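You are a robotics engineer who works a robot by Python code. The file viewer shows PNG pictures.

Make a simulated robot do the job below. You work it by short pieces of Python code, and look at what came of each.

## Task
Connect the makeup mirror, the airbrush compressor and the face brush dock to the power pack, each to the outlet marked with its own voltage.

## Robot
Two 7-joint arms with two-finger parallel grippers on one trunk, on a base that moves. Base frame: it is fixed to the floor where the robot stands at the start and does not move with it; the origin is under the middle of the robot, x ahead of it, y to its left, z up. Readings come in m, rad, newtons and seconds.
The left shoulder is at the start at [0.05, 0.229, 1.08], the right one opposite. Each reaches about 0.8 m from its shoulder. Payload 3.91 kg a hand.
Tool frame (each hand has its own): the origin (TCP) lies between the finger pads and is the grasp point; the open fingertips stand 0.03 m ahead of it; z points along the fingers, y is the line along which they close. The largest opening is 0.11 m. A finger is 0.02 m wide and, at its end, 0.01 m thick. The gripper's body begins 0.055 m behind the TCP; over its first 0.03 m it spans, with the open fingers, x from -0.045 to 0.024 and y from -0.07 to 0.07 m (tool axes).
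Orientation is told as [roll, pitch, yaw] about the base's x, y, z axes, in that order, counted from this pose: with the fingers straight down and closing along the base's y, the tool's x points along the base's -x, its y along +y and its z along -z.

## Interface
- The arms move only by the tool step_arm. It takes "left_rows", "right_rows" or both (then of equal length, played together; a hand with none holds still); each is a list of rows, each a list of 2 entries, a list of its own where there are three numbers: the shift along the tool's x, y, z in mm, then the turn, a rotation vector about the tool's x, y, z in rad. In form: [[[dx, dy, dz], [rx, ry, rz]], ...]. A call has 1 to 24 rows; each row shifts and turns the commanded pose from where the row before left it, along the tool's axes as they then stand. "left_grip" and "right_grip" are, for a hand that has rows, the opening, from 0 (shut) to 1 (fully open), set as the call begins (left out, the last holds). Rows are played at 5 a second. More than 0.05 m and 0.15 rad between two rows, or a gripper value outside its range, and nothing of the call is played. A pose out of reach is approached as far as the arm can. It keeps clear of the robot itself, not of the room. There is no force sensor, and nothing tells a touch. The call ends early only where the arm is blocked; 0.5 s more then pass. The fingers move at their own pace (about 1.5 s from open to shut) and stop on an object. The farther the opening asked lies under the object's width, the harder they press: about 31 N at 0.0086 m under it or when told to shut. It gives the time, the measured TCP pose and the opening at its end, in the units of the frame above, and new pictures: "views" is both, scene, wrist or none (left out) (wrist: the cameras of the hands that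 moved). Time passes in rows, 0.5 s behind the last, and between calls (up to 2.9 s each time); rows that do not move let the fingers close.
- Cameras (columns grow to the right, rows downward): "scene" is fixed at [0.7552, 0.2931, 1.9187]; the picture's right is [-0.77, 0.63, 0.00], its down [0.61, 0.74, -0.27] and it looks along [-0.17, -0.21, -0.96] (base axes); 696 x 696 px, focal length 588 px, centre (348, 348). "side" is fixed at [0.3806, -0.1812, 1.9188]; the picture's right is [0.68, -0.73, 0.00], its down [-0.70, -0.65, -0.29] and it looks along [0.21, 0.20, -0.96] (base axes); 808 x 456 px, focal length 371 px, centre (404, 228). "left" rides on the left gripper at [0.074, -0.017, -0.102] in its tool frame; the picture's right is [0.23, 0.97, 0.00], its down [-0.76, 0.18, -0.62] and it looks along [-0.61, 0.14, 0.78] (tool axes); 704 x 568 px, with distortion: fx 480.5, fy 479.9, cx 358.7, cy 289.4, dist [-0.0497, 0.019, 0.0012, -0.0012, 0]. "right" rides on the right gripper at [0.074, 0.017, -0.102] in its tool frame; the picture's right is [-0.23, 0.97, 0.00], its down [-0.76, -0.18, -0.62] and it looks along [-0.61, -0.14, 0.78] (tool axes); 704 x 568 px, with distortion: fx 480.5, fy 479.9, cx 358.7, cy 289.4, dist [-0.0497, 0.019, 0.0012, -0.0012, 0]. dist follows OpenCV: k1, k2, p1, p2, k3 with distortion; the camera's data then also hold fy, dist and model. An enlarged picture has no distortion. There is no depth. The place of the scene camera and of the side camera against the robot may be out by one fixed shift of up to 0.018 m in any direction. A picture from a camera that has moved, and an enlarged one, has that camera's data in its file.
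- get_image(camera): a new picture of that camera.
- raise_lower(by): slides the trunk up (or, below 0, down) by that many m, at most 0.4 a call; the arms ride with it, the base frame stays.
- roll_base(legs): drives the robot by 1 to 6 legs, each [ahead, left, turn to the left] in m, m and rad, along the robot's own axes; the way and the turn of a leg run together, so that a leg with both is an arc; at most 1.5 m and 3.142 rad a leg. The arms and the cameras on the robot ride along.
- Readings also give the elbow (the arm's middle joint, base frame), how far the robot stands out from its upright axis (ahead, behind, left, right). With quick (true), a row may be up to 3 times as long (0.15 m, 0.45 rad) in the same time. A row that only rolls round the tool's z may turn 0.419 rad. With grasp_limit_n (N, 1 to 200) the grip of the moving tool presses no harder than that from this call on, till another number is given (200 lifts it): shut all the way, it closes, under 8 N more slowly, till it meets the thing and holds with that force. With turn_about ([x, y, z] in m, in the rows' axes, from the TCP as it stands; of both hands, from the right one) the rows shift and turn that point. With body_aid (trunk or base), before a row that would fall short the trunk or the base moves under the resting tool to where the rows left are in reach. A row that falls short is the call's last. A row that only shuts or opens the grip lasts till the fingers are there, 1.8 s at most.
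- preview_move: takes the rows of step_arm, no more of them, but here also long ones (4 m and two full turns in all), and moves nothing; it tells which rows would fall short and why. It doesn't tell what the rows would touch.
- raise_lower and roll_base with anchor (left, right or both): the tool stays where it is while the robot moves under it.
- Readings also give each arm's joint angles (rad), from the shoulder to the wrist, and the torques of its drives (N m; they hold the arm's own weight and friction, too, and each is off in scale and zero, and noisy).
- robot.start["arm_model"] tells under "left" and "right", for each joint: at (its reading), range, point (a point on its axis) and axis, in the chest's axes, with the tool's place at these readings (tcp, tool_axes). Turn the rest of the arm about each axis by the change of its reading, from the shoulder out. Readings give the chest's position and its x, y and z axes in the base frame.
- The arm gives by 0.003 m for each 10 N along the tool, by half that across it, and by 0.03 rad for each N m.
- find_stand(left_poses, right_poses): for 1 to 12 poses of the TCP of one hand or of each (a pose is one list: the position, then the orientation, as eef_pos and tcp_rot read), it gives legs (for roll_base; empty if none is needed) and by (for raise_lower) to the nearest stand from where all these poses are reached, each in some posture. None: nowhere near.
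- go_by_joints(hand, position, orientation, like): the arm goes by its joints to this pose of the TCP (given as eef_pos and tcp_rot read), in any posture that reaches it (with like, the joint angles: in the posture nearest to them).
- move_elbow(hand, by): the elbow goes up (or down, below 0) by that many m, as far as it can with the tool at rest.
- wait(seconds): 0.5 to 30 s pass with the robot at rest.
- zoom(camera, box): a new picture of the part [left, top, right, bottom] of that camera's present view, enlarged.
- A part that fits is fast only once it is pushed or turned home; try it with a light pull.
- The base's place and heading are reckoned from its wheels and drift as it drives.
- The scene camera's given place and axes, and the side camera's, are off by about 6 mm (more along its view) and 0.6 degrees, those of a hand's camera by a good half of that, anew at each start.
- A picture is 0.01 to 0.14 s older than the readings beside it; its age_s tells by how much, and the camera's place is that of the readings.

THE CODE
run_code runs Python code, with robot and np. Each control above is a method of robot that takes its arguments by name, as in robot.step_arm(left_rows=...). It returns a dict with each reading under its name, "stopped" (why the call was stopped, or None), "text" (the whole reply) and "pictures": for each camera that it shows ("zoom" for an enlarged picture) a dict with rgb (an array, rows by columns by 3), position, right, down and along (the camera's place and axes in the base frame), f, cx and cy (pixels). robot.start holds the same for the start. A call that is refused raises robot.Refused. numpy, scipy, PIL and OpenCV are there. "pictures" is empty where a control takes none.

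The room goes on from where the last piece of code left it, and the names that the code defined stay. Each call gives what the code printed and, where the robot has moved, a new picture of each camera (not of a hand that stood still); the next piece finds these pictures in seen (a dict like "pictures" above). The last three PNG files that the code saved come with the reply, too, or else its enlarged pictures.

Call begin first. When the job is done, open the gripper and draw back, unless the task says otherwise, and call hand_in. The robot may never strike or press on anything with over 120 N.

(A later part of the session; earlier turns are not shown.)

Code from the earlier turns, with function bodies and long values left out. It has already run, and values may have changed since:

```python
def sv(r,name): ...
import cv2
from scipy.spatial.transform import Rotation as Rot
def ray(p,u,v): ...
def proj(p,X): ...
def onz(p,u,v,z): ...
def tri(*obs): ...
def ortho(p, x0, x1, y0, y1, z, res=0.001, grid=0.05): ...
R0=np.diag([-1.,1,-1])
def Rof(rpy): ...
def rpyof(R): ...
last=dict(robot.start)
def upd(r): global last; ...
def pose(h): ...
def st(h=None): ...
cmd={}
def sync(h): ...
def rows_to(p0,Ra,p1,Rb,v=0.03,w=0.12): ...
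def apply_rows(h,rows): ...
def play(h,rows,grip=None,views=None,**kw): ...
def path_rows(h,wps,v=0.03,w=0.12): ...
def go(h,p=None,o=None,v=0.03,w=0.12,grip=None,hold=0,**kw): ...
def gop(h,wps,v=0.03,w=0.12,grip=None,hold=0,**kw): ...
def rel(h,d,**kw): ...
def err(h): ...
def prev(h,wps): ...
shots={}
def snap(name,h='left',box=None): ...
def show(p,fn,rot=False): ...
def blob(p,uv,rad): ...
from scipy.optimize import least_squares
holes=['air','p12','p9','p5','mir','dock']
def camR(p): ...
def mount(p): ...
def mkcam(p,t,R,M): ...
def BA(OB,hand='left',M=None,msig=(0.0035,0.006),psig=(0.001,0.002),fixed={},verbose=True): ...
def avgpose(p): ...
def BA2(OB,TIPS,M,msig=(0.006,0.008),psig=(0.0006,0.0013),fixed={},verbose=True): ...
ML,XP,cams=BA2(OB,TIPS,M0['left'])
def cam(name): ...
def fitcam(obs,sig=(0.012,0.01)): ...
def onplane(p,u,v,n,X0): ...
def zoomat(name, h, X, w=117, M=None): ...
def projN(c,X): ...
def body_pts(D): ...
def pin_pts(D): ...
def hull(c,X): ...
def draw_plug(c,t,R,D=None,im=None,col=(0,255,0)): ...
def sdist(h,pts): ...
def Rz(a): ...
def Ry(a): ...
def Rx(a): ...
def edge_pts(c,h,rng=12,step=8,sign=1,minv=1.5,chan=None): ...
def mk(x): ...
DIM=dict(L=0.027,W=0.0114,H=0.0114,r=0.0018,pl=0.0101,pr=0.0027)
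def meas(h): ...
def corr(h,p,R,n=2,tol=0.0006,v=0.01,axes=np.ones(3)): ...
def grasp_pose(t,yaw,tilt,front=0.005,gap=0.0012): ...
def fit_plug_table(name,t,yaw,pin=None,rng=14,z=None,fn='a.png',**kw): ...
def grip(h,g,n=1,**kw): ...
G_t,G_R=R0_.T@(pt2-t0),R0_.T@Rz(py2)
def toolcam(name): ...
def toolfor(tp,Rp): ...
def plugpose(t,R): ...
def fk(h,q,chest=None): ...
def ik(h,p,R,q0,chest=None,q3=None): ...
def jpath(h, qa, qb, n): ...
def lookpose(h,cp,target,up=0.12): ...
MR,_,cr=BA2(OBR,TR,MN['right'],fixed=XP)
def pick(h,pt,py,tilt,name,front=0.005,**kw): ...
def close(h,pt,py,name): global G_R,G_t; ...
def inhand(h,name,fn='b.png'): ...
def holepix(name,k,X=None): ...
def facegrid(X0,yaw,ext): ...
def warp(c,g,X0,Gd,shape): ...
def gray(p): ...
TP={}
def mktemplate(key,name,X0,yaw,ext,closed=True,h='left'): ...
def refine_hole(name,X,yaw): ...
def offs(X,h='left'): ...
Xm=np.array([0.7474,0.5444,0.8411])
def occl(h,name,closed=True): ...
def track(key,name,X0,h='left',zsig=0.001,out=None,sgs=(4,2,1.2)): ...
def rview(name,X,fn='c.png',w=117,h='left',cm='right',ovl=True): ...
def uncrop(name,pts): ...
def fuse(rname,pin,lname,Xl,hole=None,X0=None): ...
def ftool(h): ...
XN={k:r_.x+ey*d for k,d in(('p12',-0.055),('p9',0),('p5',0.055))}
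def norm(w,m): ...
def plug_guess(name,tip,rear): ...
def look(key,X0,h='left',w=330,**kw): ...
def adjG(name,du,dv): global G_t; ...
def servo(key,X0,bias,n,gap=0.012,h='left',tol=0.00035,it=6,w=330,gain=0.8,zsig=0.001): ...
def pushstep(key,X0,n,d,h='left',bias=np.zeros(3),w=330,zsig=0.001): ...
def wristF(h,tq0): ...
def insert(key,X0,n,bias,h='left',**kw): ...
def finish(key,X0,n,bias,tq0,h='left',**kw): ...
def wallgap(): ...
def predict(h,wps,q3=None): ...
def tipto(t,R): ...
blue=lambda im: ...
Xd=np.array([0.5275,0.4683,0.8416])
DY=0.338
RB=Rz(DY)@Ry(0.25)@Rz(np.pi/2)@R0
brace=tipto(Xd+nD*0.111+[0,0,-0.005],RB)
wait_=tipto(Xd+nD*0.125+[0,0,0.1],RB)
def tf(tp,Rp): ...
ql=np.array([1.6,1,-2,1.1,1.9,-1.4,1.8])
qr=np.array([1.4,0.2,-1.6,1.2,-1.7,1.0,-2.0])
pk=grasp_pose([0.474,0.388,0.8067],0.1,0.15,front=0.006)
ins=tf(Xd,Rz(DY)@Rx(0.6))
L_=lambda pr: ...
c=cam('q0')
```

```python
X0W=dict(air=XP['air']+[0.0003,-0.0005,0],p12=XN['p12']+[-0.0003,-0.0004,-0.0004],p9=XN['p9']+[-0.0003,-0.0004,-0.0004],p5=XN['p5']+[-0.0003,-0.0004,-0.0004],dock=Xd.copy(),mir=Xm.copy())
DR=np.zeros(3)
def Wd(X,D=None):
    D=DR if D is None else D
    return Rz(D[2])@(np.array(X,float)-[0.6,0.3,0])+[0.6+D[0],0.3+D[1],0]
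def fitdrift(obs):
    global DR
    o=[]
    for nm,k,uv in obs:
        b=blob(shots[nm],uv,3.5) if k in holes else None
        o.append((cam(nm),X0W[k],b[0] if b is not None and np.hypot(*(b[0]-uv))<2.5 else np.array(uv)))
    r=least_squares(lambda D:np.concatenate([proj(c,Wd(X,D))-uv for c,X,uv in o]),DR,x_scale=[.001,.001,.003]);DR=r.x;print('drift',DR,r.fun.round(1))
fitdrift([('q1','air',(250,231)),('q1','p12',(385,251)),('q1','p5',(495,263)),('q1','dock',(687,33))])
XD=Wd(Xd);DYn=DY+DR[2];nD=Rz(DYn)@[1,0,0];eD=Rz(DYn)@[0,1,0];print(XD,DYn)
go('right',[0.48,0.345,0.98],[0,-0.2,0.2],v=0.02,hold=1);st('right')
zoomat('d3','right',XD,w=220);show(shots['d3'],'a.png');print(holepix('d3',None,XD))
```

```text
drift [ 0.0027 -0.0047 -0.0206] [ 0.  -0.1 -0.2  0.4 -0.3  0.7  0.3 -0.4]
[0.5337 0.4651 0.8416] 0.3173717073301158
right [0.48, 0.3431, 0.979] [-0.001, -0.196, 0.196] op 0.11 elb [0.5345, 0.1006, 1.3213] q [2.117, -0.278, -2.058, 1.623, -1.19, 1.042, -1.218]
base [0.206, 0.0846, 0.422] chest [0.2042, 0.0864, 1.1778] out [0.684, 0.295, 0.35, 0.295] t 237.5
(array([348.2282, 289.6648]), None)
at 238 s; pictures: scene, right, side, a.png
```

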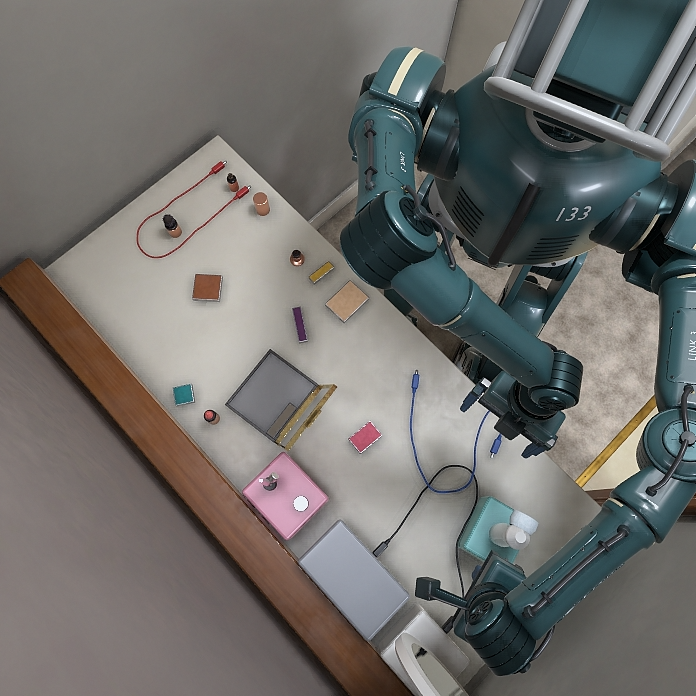

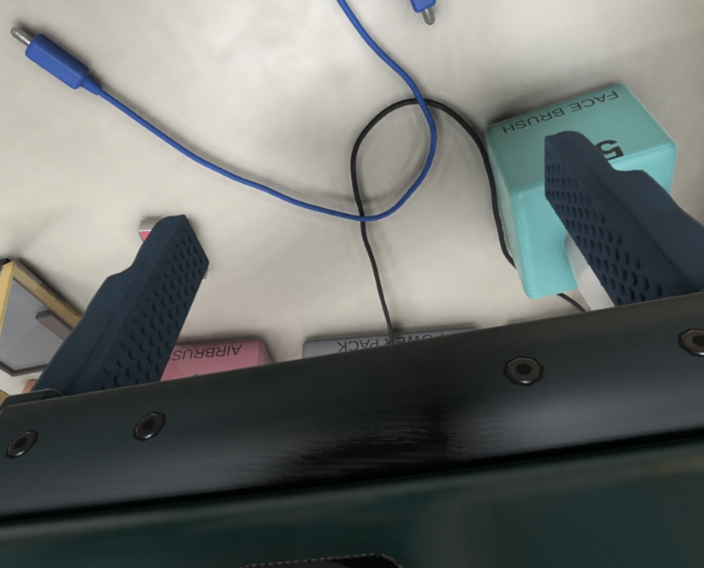

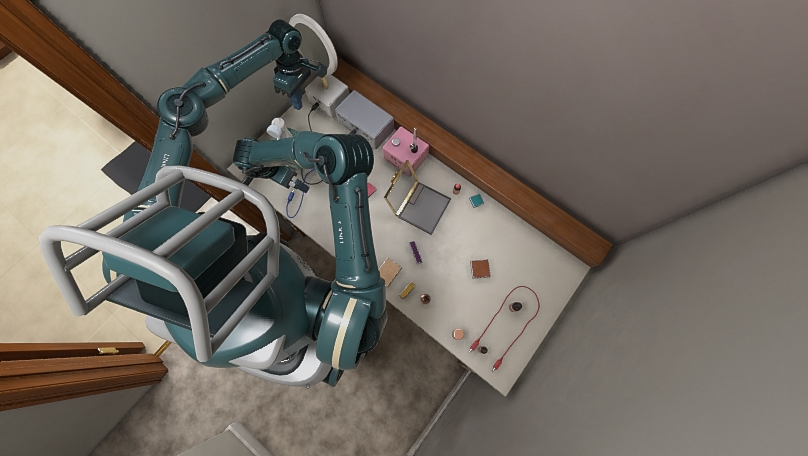

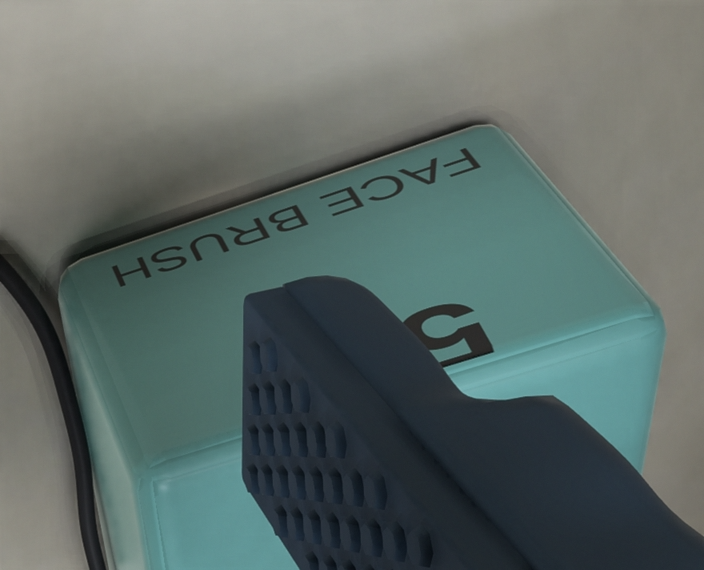

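```python
pt,py=Wd([0.474,0.388,0.8067]),0.08
gp,gR=grasp_pose(pt,py,0.15,front=0.006)
prev('right',[(gp+[0,0,0.07],gR),(gp,gR)])
go('right',gp+[0,0,0.07],gR,v=0.02,grip=0.26,hold=3);st('right')
go('right',gp+[0,0,0.025],gR,v=0.012,hold=1);st('right')
zoomat('g','right',pt-Rz(py)@[0.008,0,0],w=200)
pt,py=fit_plug_table('g',pt,py,rng=35,chan=blue)
show(zoomat('gl','left',pt-Rz(py)@[0.008,0,0]),'b.png')
```

```text
every row is in reach
right [0.4586, 0.3837, 0.9027] [-0.001, -0.151, 0.081] op 0.0283 elb [0.5531, 0.1276, 1.2012] q [1.702, -0.358, -1.972, 1.375, -1.494, 1.23, -1.082]
base [0.206, 0.0847, 0.422] chest [0.2059, 0.0867, 1.1751] out [0.684, 0.295, 0.35, 0.295] t 239.2
right [0.4588, 0.3857, 0.8557] [-0.001, -0.151, 0.081] op 0.0283 elb [0.5534, 0.1276, 1.1518] q [1.511, -0.356, -1.963, 1.309, -1.672, 1.265, -1.082]
base [0.206, 0.0846, 0.422] chest [0.2061, 0.0862, 1.1766] out [0.685, 0.295, 0.35, 0.295] t 240.4
plug [0.4782 0.3838 0.8067] -0.002422744588528816 49
at 240 s; pictures: scene, right, side, a.png, b.png
```

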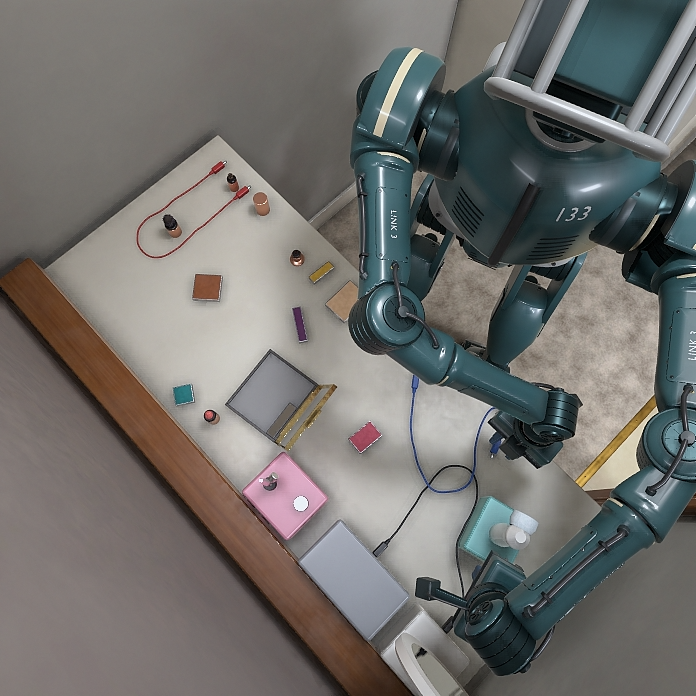

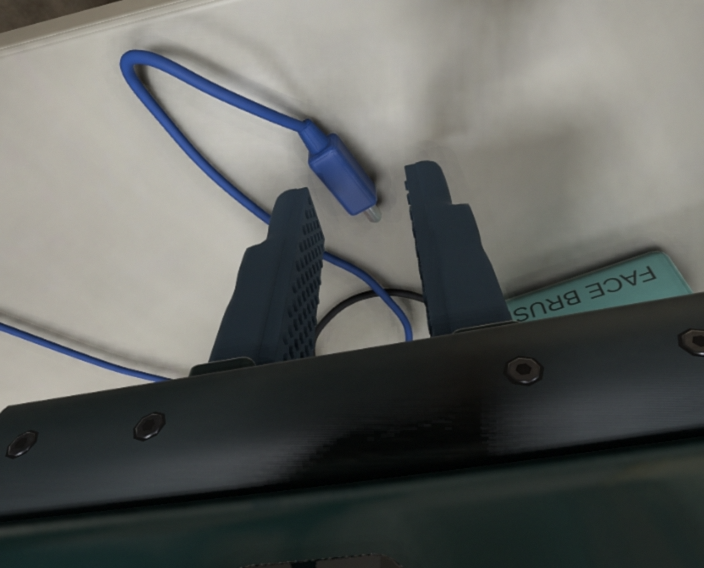

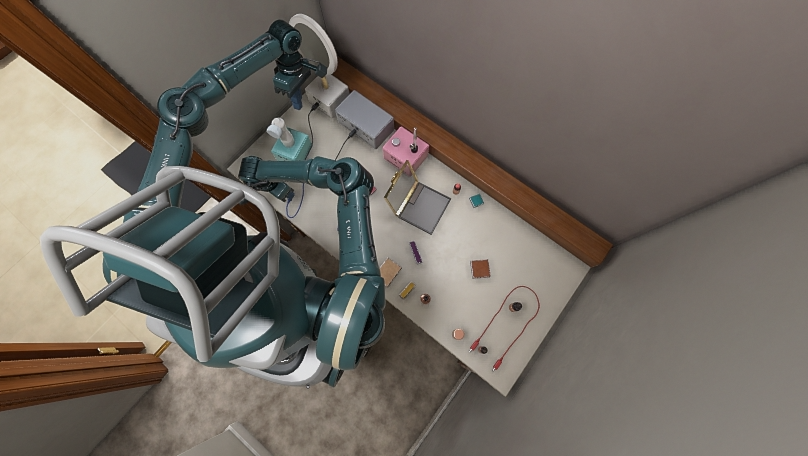

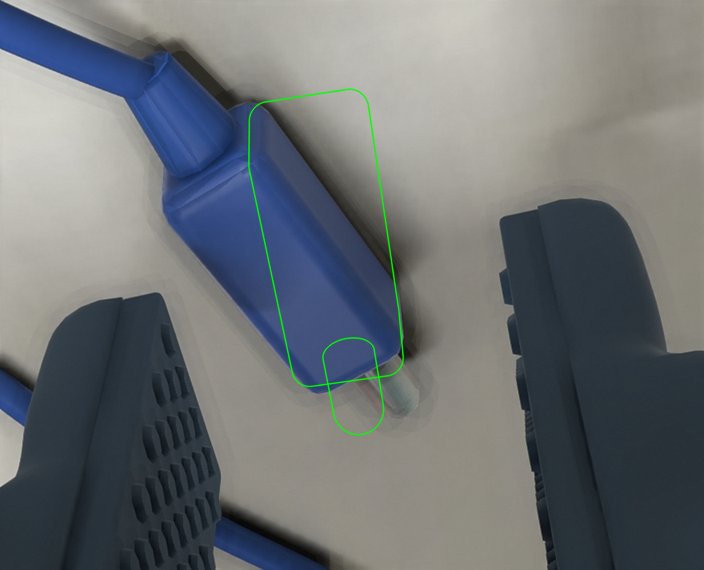

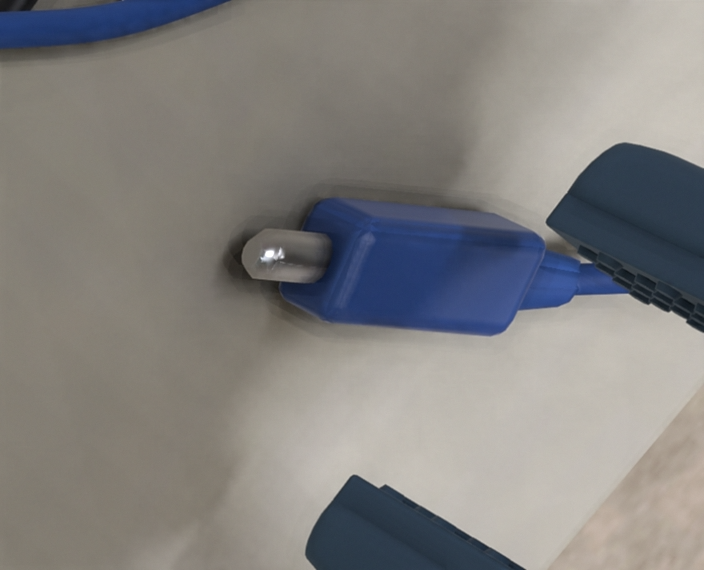

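```python
def Rypr(a): return Rz(a[0])@Ry(a[1])@Rx(a[2])
def fit6(names,t,R,chan,pins={},rng=25,ssig=0.0007,fn='a.png',prior=None,masks={}):
    cs=[cam(n) for n in names];B=body_pts(DIM);x=np.zeros(6+3*(len(cs)-1))
    def P(x,i): return np.array(t)+x[:3]+(x[3+3*i:6+3*i] if i else 0),R@Rot.from_rotvec(x[3:6]).as_matrix()
    for it in range(4):
        E=[]
        for i,c in enumerate(cs):
            tt,RR=P(x,i);e=edge_pts(c,hull(c,tt+B@RR.T),rng=[rng,rng*0.6,8,6][it],chan=chan,step=6)
            if names[i] in masks: e=e[masks[names[i]](e)]
            E.append(e)
        def f(x):
            r=[x[6:]/ssig*3]
            if prior is not None: r.append(x[:6]/prior*3)
            for i,c in enumerate(cs):
                tt,RR=P(x,i);r.append(sdist(hull(c,tt+B@RR.T),E[i])/2)
                if names[i] in pins: r.append(sdist(hull(c,tt+pin_pts(DIM)@RR.T),pins[names[i]])/0.7)
            return np.concatenate(r)
        x=least_squares(f,x,loss='cauchy' if it else 'soft_l1',x_scale=np.r_[[.001]*3,[.03]*3,[.001]*(len(x)-6)],jac='3-point',diff_step=None).x
    show(np.hstack([draw_plug(c,*P(x,i)) for i,c in enumerate(cs)]),fn)
    tt,RR=P(x,0);print('fit6',tt,'ypr',Rot.from_matrix(RR).as_euler('ZYX'),'shift',x[6:]*1000,[len(e) for e in E]);return tt,RR
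tip,res=tri((cam('g'),405,410),(cam('gl'),262,258));print(tip,res)
t6,R6=fit6(['g','gl'],tip-Rz(0.55)@[0.009,0,0],Rz(0.55),blue,rng=35,pins={'g':[(390,412),(407,417),(419,400),(414,380),(398,358),(365,378)],'gl':[(330,233),(270,229),(250,238),(243,258),(252,276),(318,283)]})
```

```text
[0.4856 0.3883 0.8081] [0.0005, 0.0005]
fit6 [0.4756 0.3854 0.8093] ypr [ 0.418  -0.0161 -0.0013] shift [ 4.1631 -1.09    0.0352] [122, 103]
at 240 s; pictures: a.png
```

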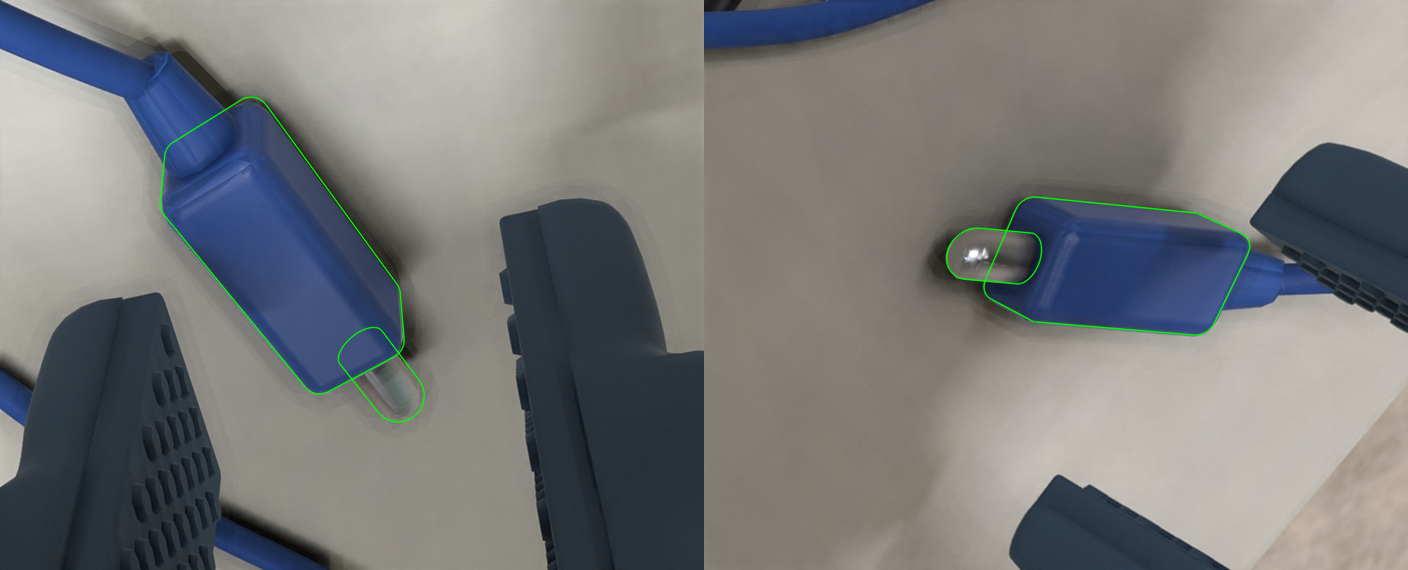

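```python
pt,py=fit_plug_table('g',[0.4775,0.3848],0.42,rng=14,chan=blue)
gp,gR=grasp_pose(pt,py,0.15,front=0.0065)
go('right',gp+[0,0,0.018],gR,v=0.01,w=0.08,hold=1)
zoomat('g','right',pt-Rz(py)@[0.008,0,0],w=200)
pt,py=fit_plug_table('g',pt,py,rng=20,chan=blue)
pt,py=pick('right',pt,py,0.15,'g',front=0.0065,chan=blue)
show(zoomat('gl','left',pt-Rz(py)@[0.008,0,0]),'b.png');st('right')
```

```text
plug [0.4774 0.3851 0.8067] 0.42065585960821533 88
plug [0.4763 0.3837 0.8067] 0.4151156903911724 87
 corr [-0.3698  0.1794 -0.2337] [ 5.354  -3.5888  1.3464]
 final [-0.257   0.623  -1.1394] [-1.5386  3.2243  1.9126]
at grasp err [ 1.0216  0.1213 -0.3703]
plug [0.4778 0.3838 0.8067] 0.41230166623768455 95
right [0.4589, 0.3756, 0.8321] [0.001, -0.152, 0.412] op 0.0283 elb [0.5627, 0.1183, 1.1303] q [1.435, -0.3, -1.97, 1.365, -1.791, 1.22, -1.372]
base [0.206, 0.0847, 0.422] chest [0.2061, 0.0869, 1.1763] out [0.684, 0.295, 0.35, 0.295] t 243.8
at 244 s; pictures: scene, right, side, a.png, b.png
```

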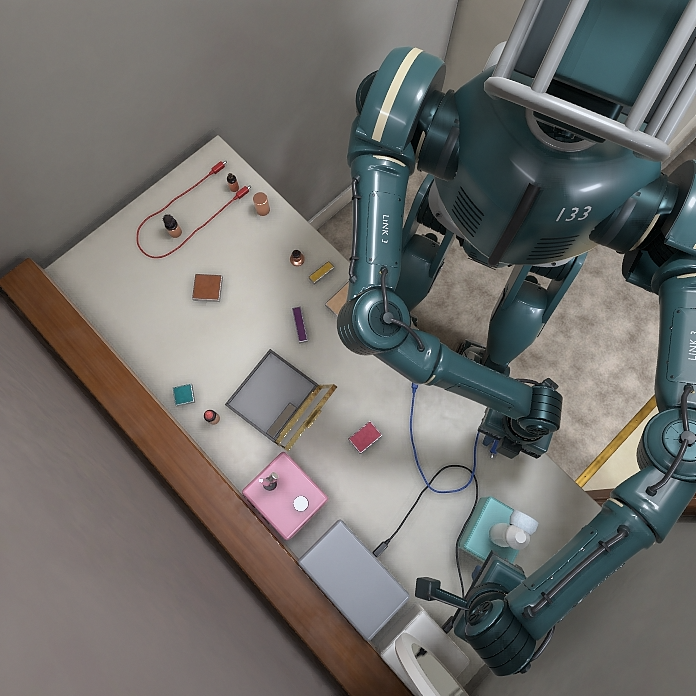

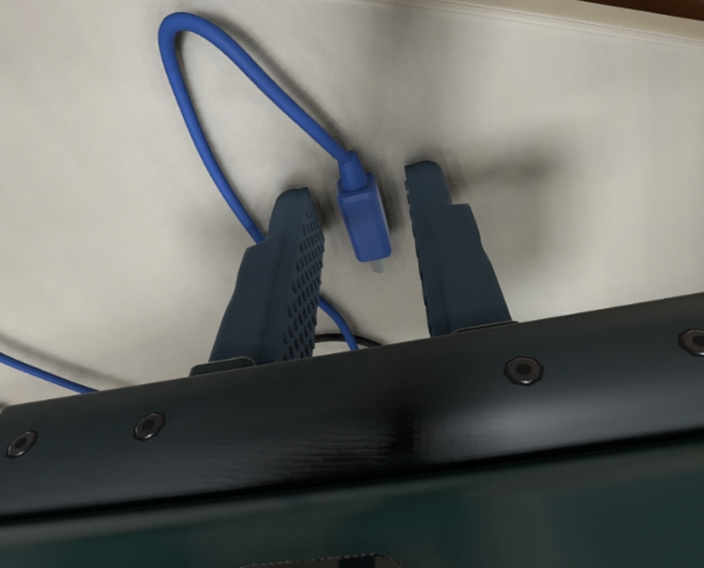

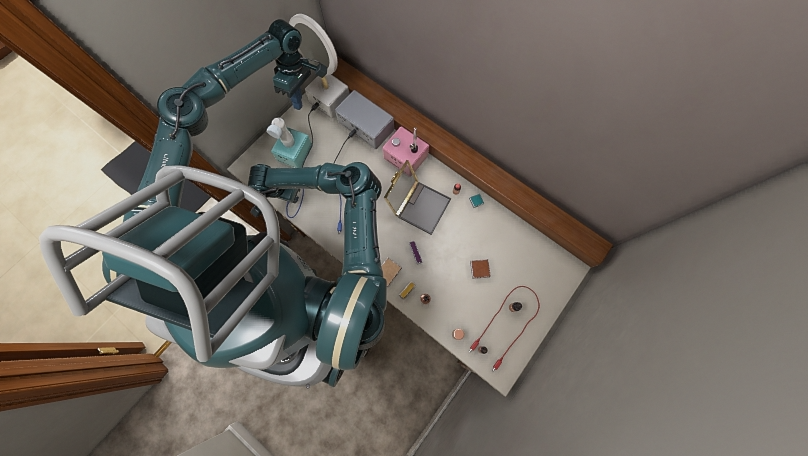

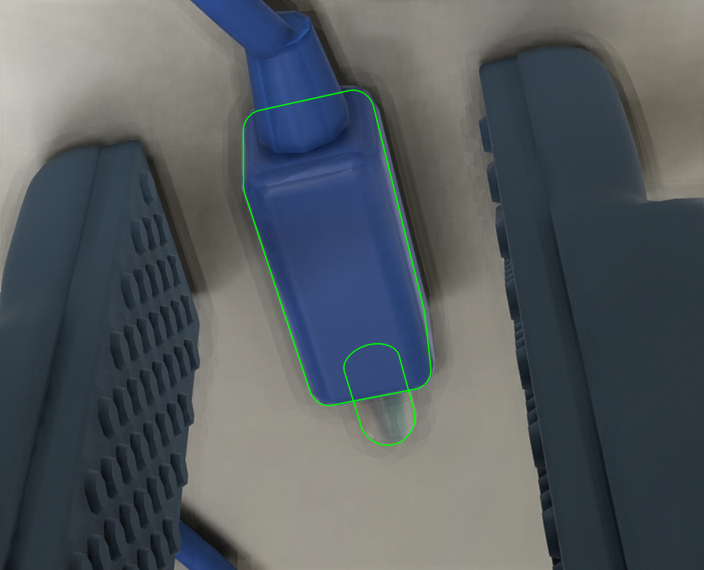

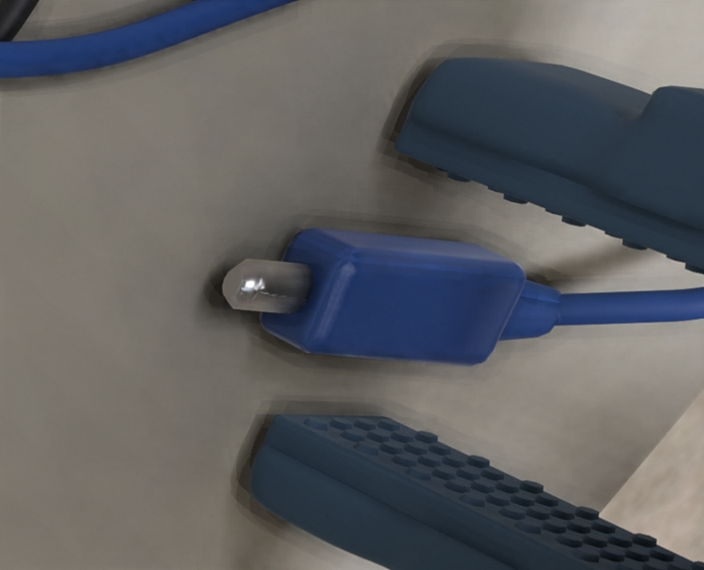

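```python
close('right',pt,py,'h');print(G_t)
G_t[1]=0.0;inhand('right','h')
def draw_tips(c,h,im):
    t,R=meas(h);w=last[h+'_opening']/2+0.0007
    for sy in(-1,1):
        P=np.array([[0.0096,sy*w,0.01],[0.0096,sy*w,0.0298],[-0.0096,sy*w,0.0298],[-0.0096,sy*w,0.01]])
        cv2.polylines(im,[np.round(projN(c,t+P@R.T)*16).astype(np.int32)],False,(255,255,0),1,cv2.LINE_AA,4)
    return im
tp,Rq=plugpose(*meas('right'));zoomat('gl','left',tp-Rq@[0.008,0,0]);c=cam('gl')
show(np.hstack([c['rgb'],draw_tips(c,'right',draw_plug(c,tp,Rq))]),'c.png');st('right')
```

```text
opening 0.0107
G [-0.0171 -0.0001  0.0292] [0.0002 0.1522 0.0005]
[-0.0171 -0.0001  0.0292]
right [0.459, 0.3736, 0.8613] [0.0, -0.151, 0.411] op 0.0107 elb [0.5712, 0.1129, 1.151] q [1.494, -0.278, -1.922, 1.424, -1.756, 1.262, -1.36]
base [0.206, 0.0847, 0.422] chest [0.2061, 0.0869, 1.1761] out [0.684, 0.295, 0.35, 0.295] t 246.0
at 246 s; pictures: scene, right, side, b.png, c.png
```

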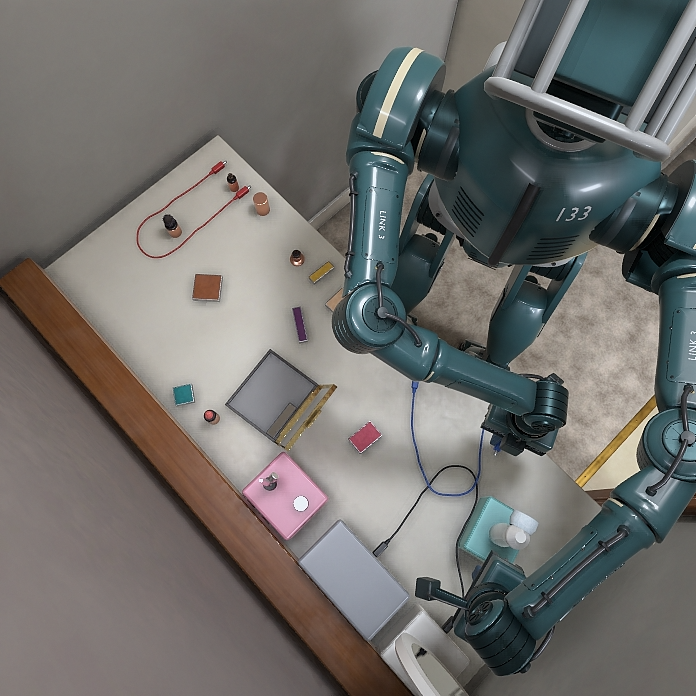

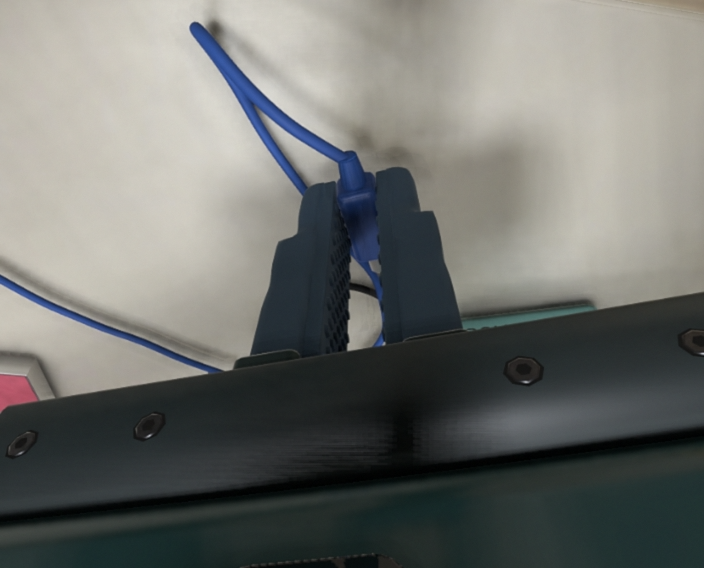

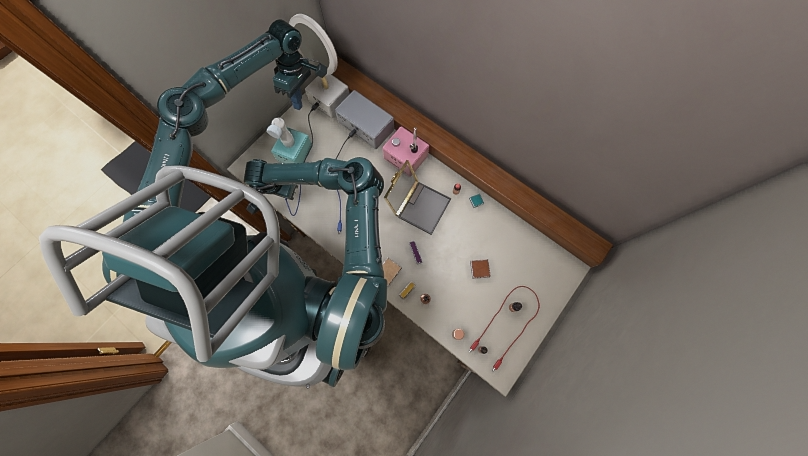

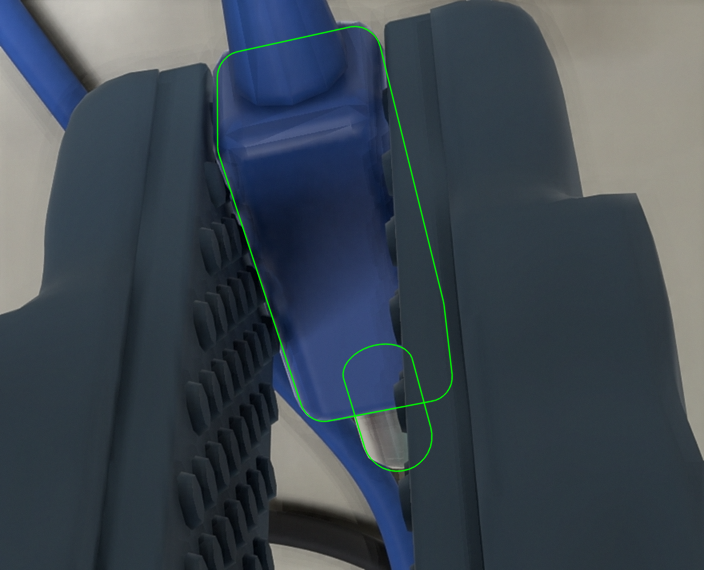

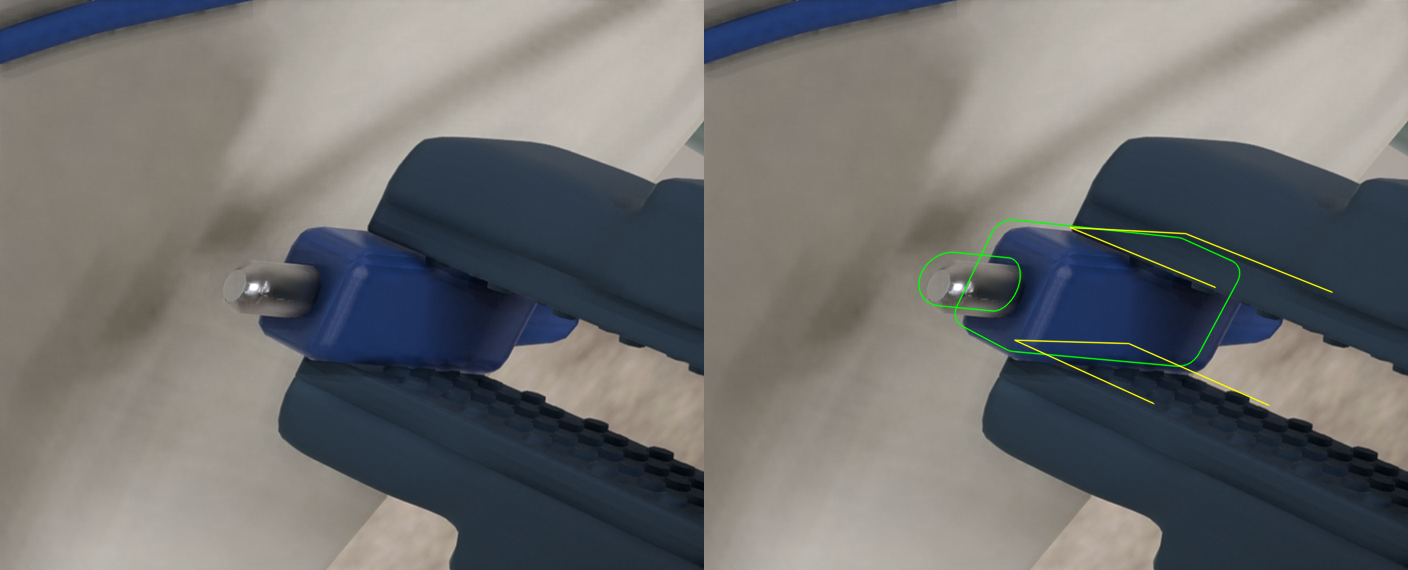

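```python
u=MR[0]-(G_t+G_R@[0.005,0,0]);u/=np.linalg.norm(u);G_t=G_t+0.0009*u;print(G_t)
_occl_left=occl
def occl(h,name,closed=True):
    if h=='left': return _occl_left(h,name,closed)
    p=shots[name];f=shots['r2']
    polys=[np.array(a,float) for a in([(0,402),(8,402),(704,289),(704,568),(0,568)],[(299,183),(339,177),(353,255),(354,355),(231,372),(233,354),(249,351),(274,237),(294,232)],
      [(373,167),(413,163),(423,207),(438,208),(463,325),(469,332),(383,347),(377,250)],[(333,172),(337,148),(361,146),(379,172),(387,280),(365,280),(349,258)])]
    f0=dict(f);f0['position']=np.zeros(3);f0['right'],f0['down'],f0['along']=np.eye(3)
    p0=dict(p);p0['position']=np.zeros(3);p0['right'],p0['down'],p0['along']=np.eye(3)
    m=np.ones(p['rgb'].shape[:2],np.uint8)
    for poly in polys:
        dense=np.concatenate([np.linspace(poly[i],poly[(i+1)%len(poly)],8) for i in range(len(poly))])
        uv=projN(p0,np.array([ray(f0,*q)[1] for q in dense]));cv2.fillPoly(m,[np.round(uv).astype(np.int32)],0)
    return m
def retemplate(key,yaw):
    tp=TP[key];tp['G'],_=facegrid(None,yaw,tp['ext']);tp['yaw']=yaw
retemplate('dock',DYn)
RB=Rz(DYn)@Ry(0.25)@Rz(np.pi/2)@R0
wp=[tipto(XD+nD*0.122+[0,0,0.06],RB),tipto(XD+nD*0.119+[0,0,-0.004],RB)]
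prev('left',wp);gop('left',wp,v=0.012,hold=1);corr('left',*wp[-1],n=1);st('left');print(last['left_joint torques'])
def draw_dock(c,X,yaw,im=None):
    im=c['rgb'].copy() if im is None else im
    P=np.array([[x,y,z] for x in(0,0.1) for y in(-0.0425,0.0425) for z in(-0.04,0.03)]);uv=projN(c,X+P@Rz(yaw).T)
    for a in range(8):
        for b in range(a):
            if (P[a]!=P[b]).sum()==1: cv2.line(im,tuple(np.round(uv[a]*16).astype(int)),tuple(np.round(uv[b]*16).astype(int)),(255,255,0),1,cv2.LINE_AA,4)
    return im
snap('br','left',[260,80,620,370]);show(draw_dock(cam('br'),XD,DYn),'a.png')
show(snap('o5','scene',[420,470,580,630]),'b.png')
```

```text
[-0.0166  0.0001  0.0285]
every row is in reach
 corr [-0.7087  0.364   3.8937] [ 2.5978 -0.278  -3.0516]
 final [ 0.1331  0.077  -0.9825] [-4.9151  6.3147  7.0972]
left [0.6537, 0.5037, 0.8675] [0.243, -0.003, 1.881] op 0.0 elb [0.4113, 0.4895, 1.146] q [1.491, 0.23, -1.998, 0.656, 1.95, -1.475, 1.834]
base [0.206, 0.0847, 0.422] chest [0.206, 0.087, 1.1764] out [0.677, 0.295, 0.352, 0.295] t 249.8
[24.31, -0.9, 2.97, -1.62, -0.09, -0.04, 0.32]
at 250 s; pictures: scene, left, side, a.png, b.png
```

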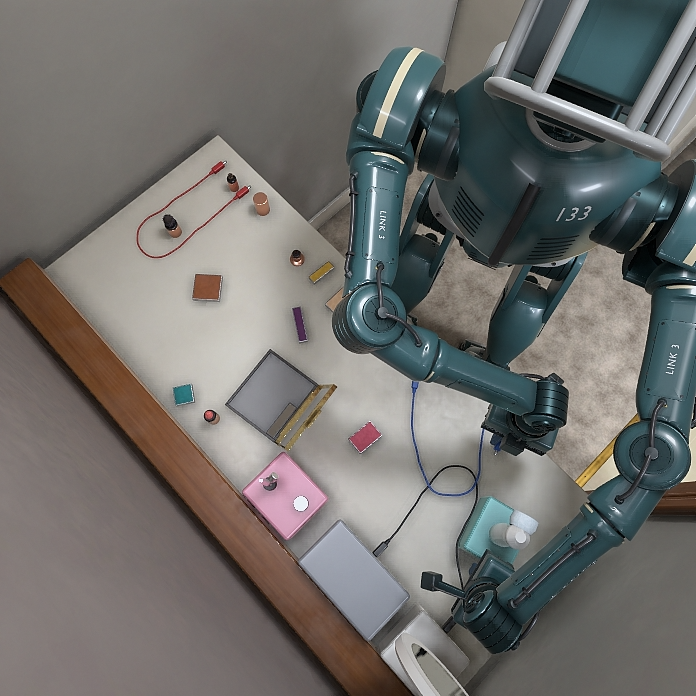

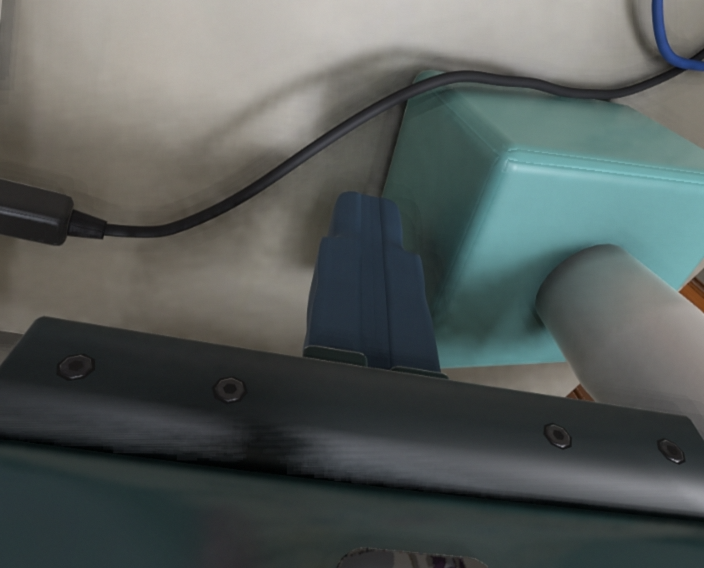

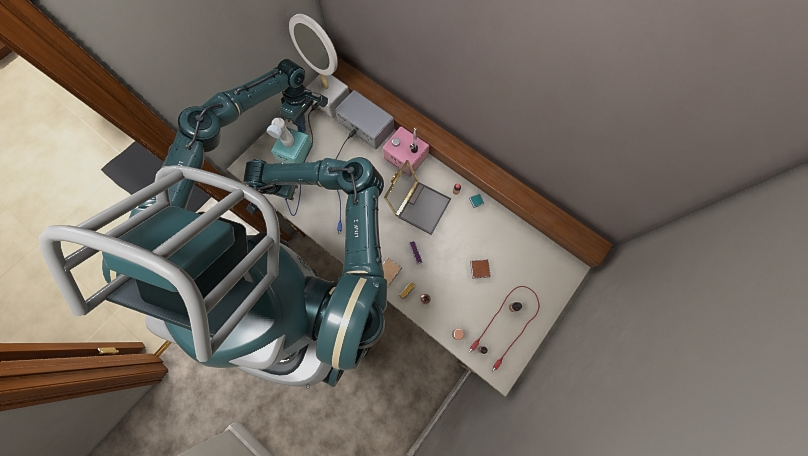

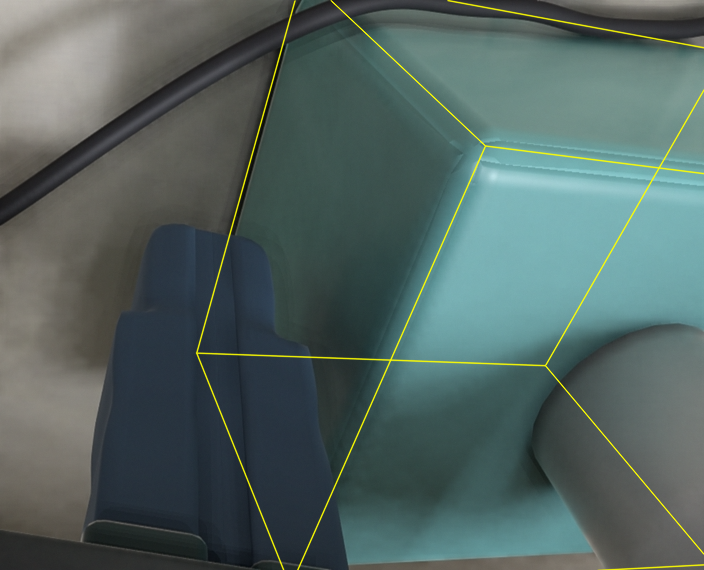

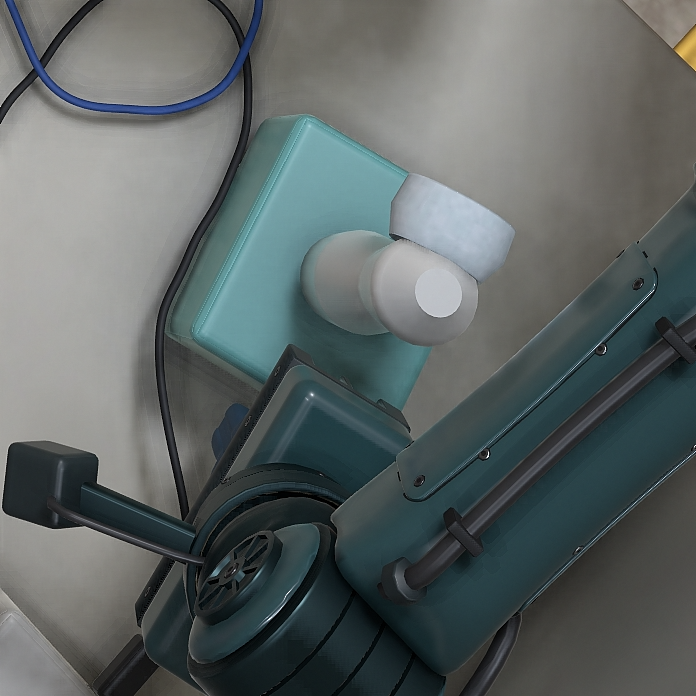

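```python
ref=snap('dref','scene',[440,480,556,596])
def dockshift():
    a=ref['rgb'].astype(np.float32).mean(2);b=snap('dnow','scene',[440,480,556,596])['rgb'].astype(np.float32).mean(2)
    out=[]
    for (x0,y0,x1,y1) in((200,60,330,200),(110,330,230,440)):
        m=cv2.matchTemplate(b[max(0,y0-40):y1+40,x0-40:x1+40],a[y0:y1,x0:x1],cv2.TM_CCOEFF_NORMED);_,mx,_,loc=cv2.minMaxLoc(m);out.append((loc[0]-40,loc[1]-min(40,y0),round(mx,2)))
    return out
rel('left',-nD*0.0085,v=0.002,hold=2);print(last['left_joint torques'],dockshift(),(meas('left')[0]+0.03*RB[:,2]-XD)@nD)
Rp=Rz(DYn)@Rx(0.6)
w1=toolfor([0.478,0.405,0.855],Rz(0.36)@Rx(0.3));w2=toolfor(XD-0.04*nD+[0,0,0.003],Rp);w3=toolfor(XD-0.018*nD,Rp)
prev('right',[w1,w2,w3,toolfor(XD+0.006*nD,Rp)])
gop('right',[w1,w2],v=0.008,w=0.06,hold=1);st('right');print(dockshift())
zoomat('tp','right',XD,w=300);show(shots['tp'],'b.png');X=track('dock','tp',XD,h='right',out='a.png');offs(X,'right')
show(shots['dnow'],'c.png')
```

```text
[23.74, -0.9, 3.94, -1.89, 0.01, -0.17, 0.3] [(0, 0, 1.0), (0, 0, 1.0)] 0.1113762046504588
every row is in reach
right [0.4816, 0.4326, 0.8651] [0.607, -0.128, 0.231] op 0.0107 elb [0.6022, 0.0573, 1.1077] q [1.358, -0.065, -1.854, 1.503, -2.133, 0.752, -1.168]
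base [0.206, 0.0847, 0.422] chest [0.206, 0.087, 1.1764] out [0.67, 0.295, 0.365, 0.295] t 254.4
[(-2, -4, 0.87), (-1, -1, 0.98)]
track dock [0.5339 0.4647 0.8414] d [ 0.1632 -0.4068 -0.1974] corr 1.00 n 16316
front-to-face 39.20 lat -0.12 up -4.08  yaw 0.3183 pitch 0.0025
at 254 s; pictures: scene, right, left, side, b.png, a.png, c.png
```

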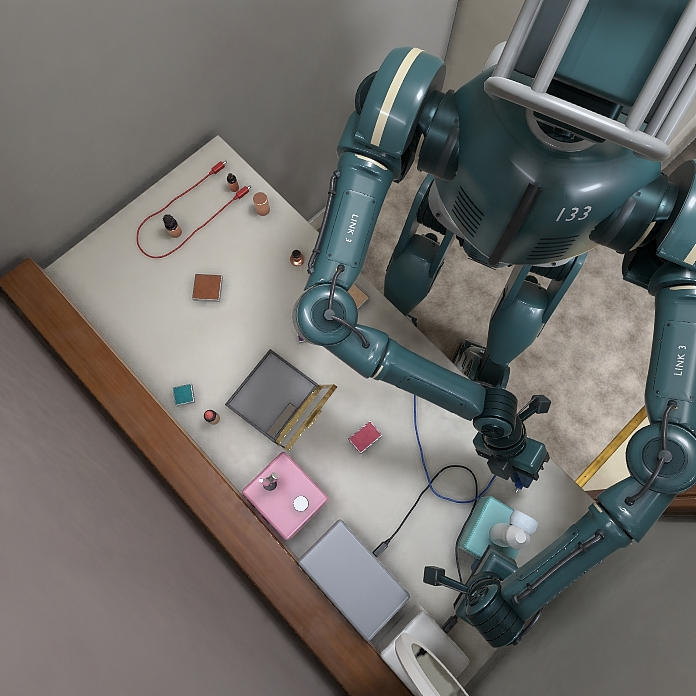

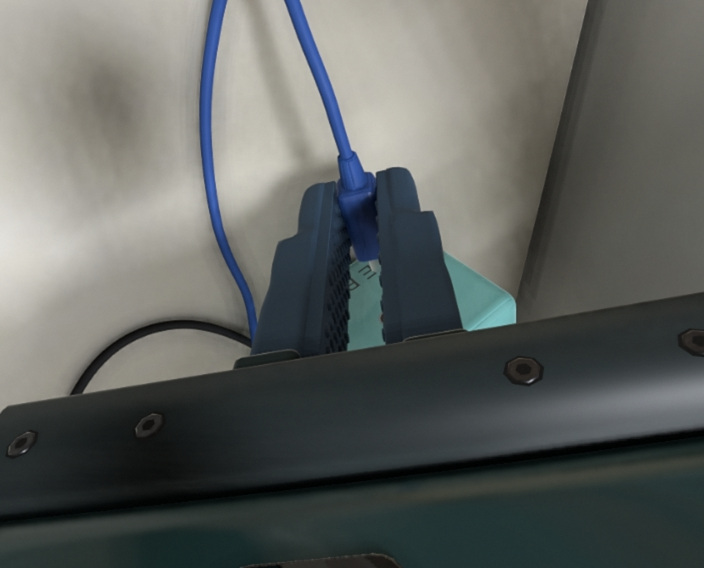

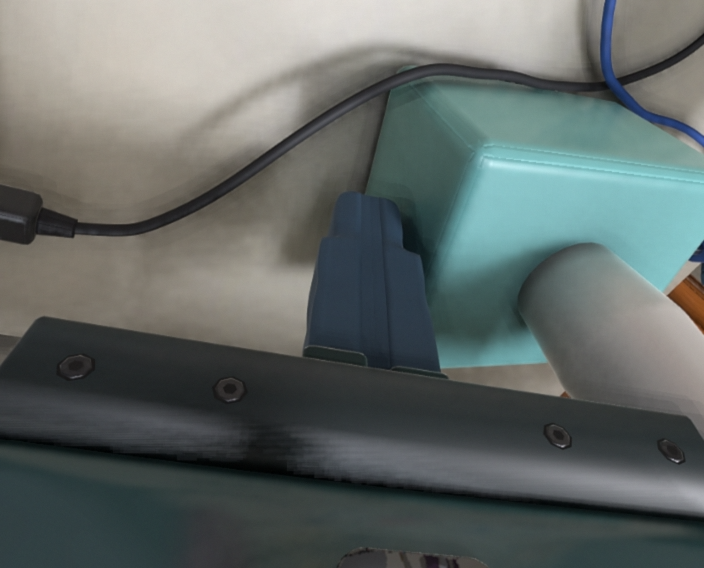

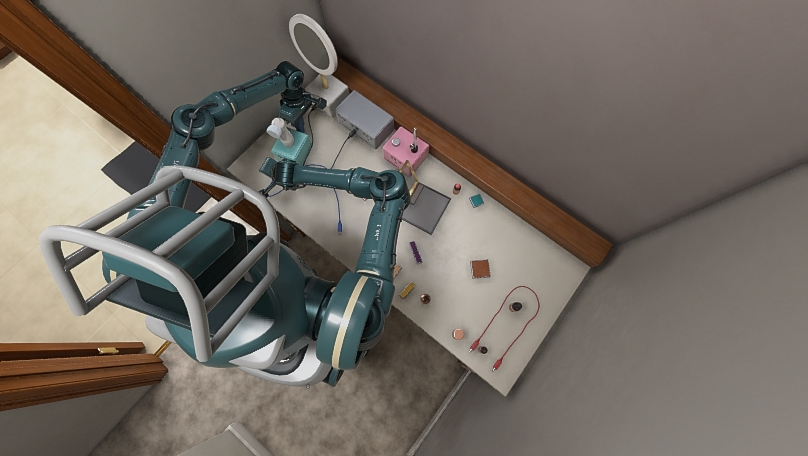

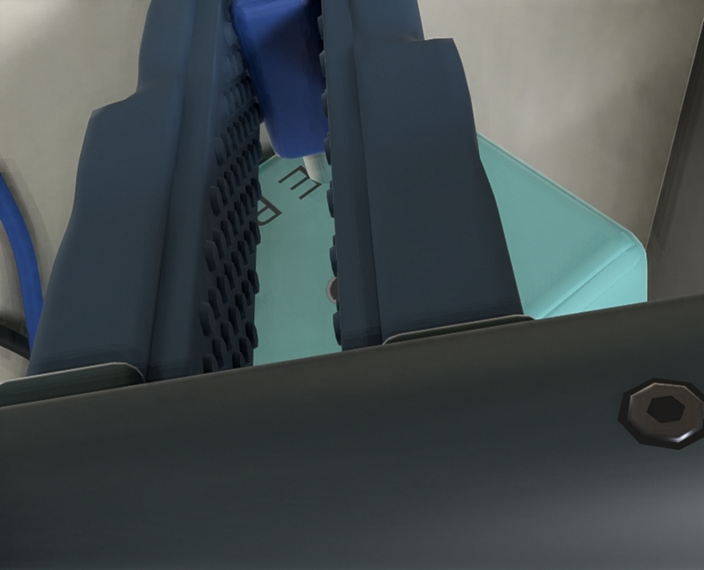

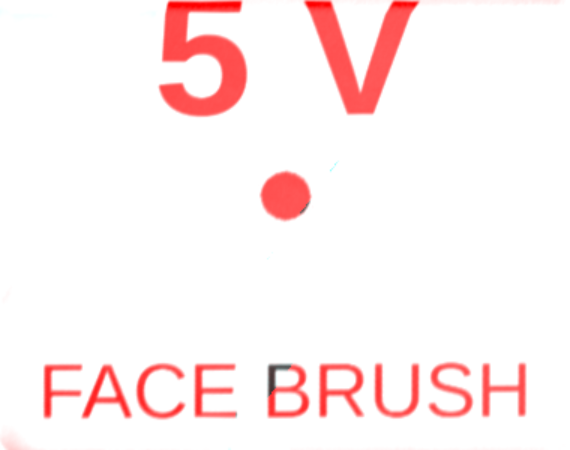

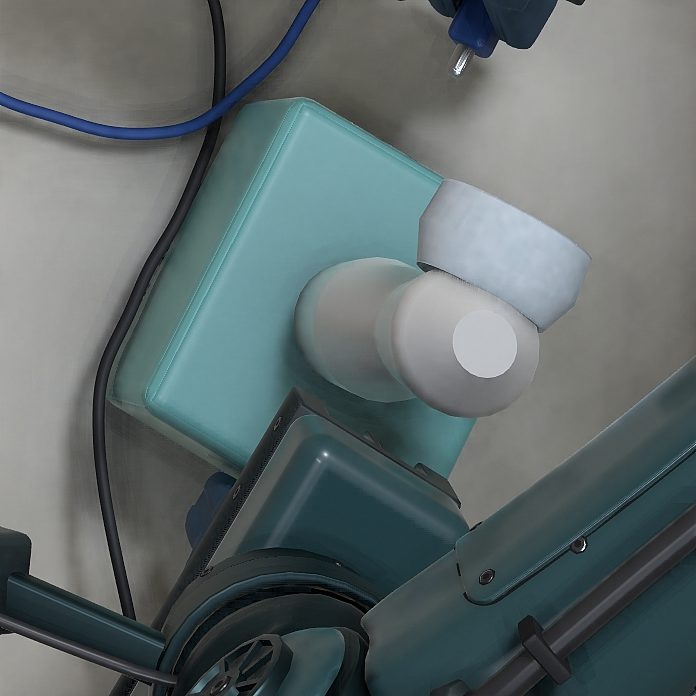

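```python
t,Rm=meas('right');p,R=toolfor(XD+[0.0002,-0.0004,-0.0002]-0.016*nD,Rp)
go('right',cmd['right'][0]+p-t,R@Rm.T@cmd['right'][1],v=0.004,hold=2)
zoomat('tp','right',XD,w=260);show(shots['tp'],'b.png');X=track('dock','tp',XD,h='right',out='a.png');offs(X,'right')
zoomat('tq','right',XD,w=117);c=cam('tq');tp,Rq=plugpose(*meas('right'));im=draw_plug(c,tp,Rq)
tt=np.linspace(0,2*np.pi,50);circ=lambda X,r,e:X+r*(np.cos(tt)[:,None]*e+np.sin(tt)[:,None]*np.array([0,0,1.]))
cv2.polylines(im,[np.round(projN(c,circ(X,0.0032,eD))*16).astype(np.int32)],True,(255,255,0),1,cv2.LINE_AA,4)
show(np.hstack([c['rgb'],im]),'c.png');print(dockshift());st('right')
```

```text
track dock [0.5336 0.4649 0.8413] d [-0.0879 -0.1674 -0.2857] corr 0.99 n 18548
front-to-face 16.99 lat -0.14 up 1.25  yaw 0.3182 pitch 0.0009
[(-20, 39, 0.83), (-2, -1, 0.98)]
right [0.5022, 0.4402, 0.8603] [0.605, -0.128, 0.231] op 0.0107 elb [0.6038, 0.0563, 1.1058] q [1.354, -0.066, -1.855, 1.422, -2.061, 0.714, -1.267]
base [0.206, 0.0847, 0.422] chest [0.206, 0.0869, 1.1764] out [0.67, 0.295, 0.364, 0.295] t 256.1
at 256 s; pictures: scene, right, side, b.png, a.png, c.png
```

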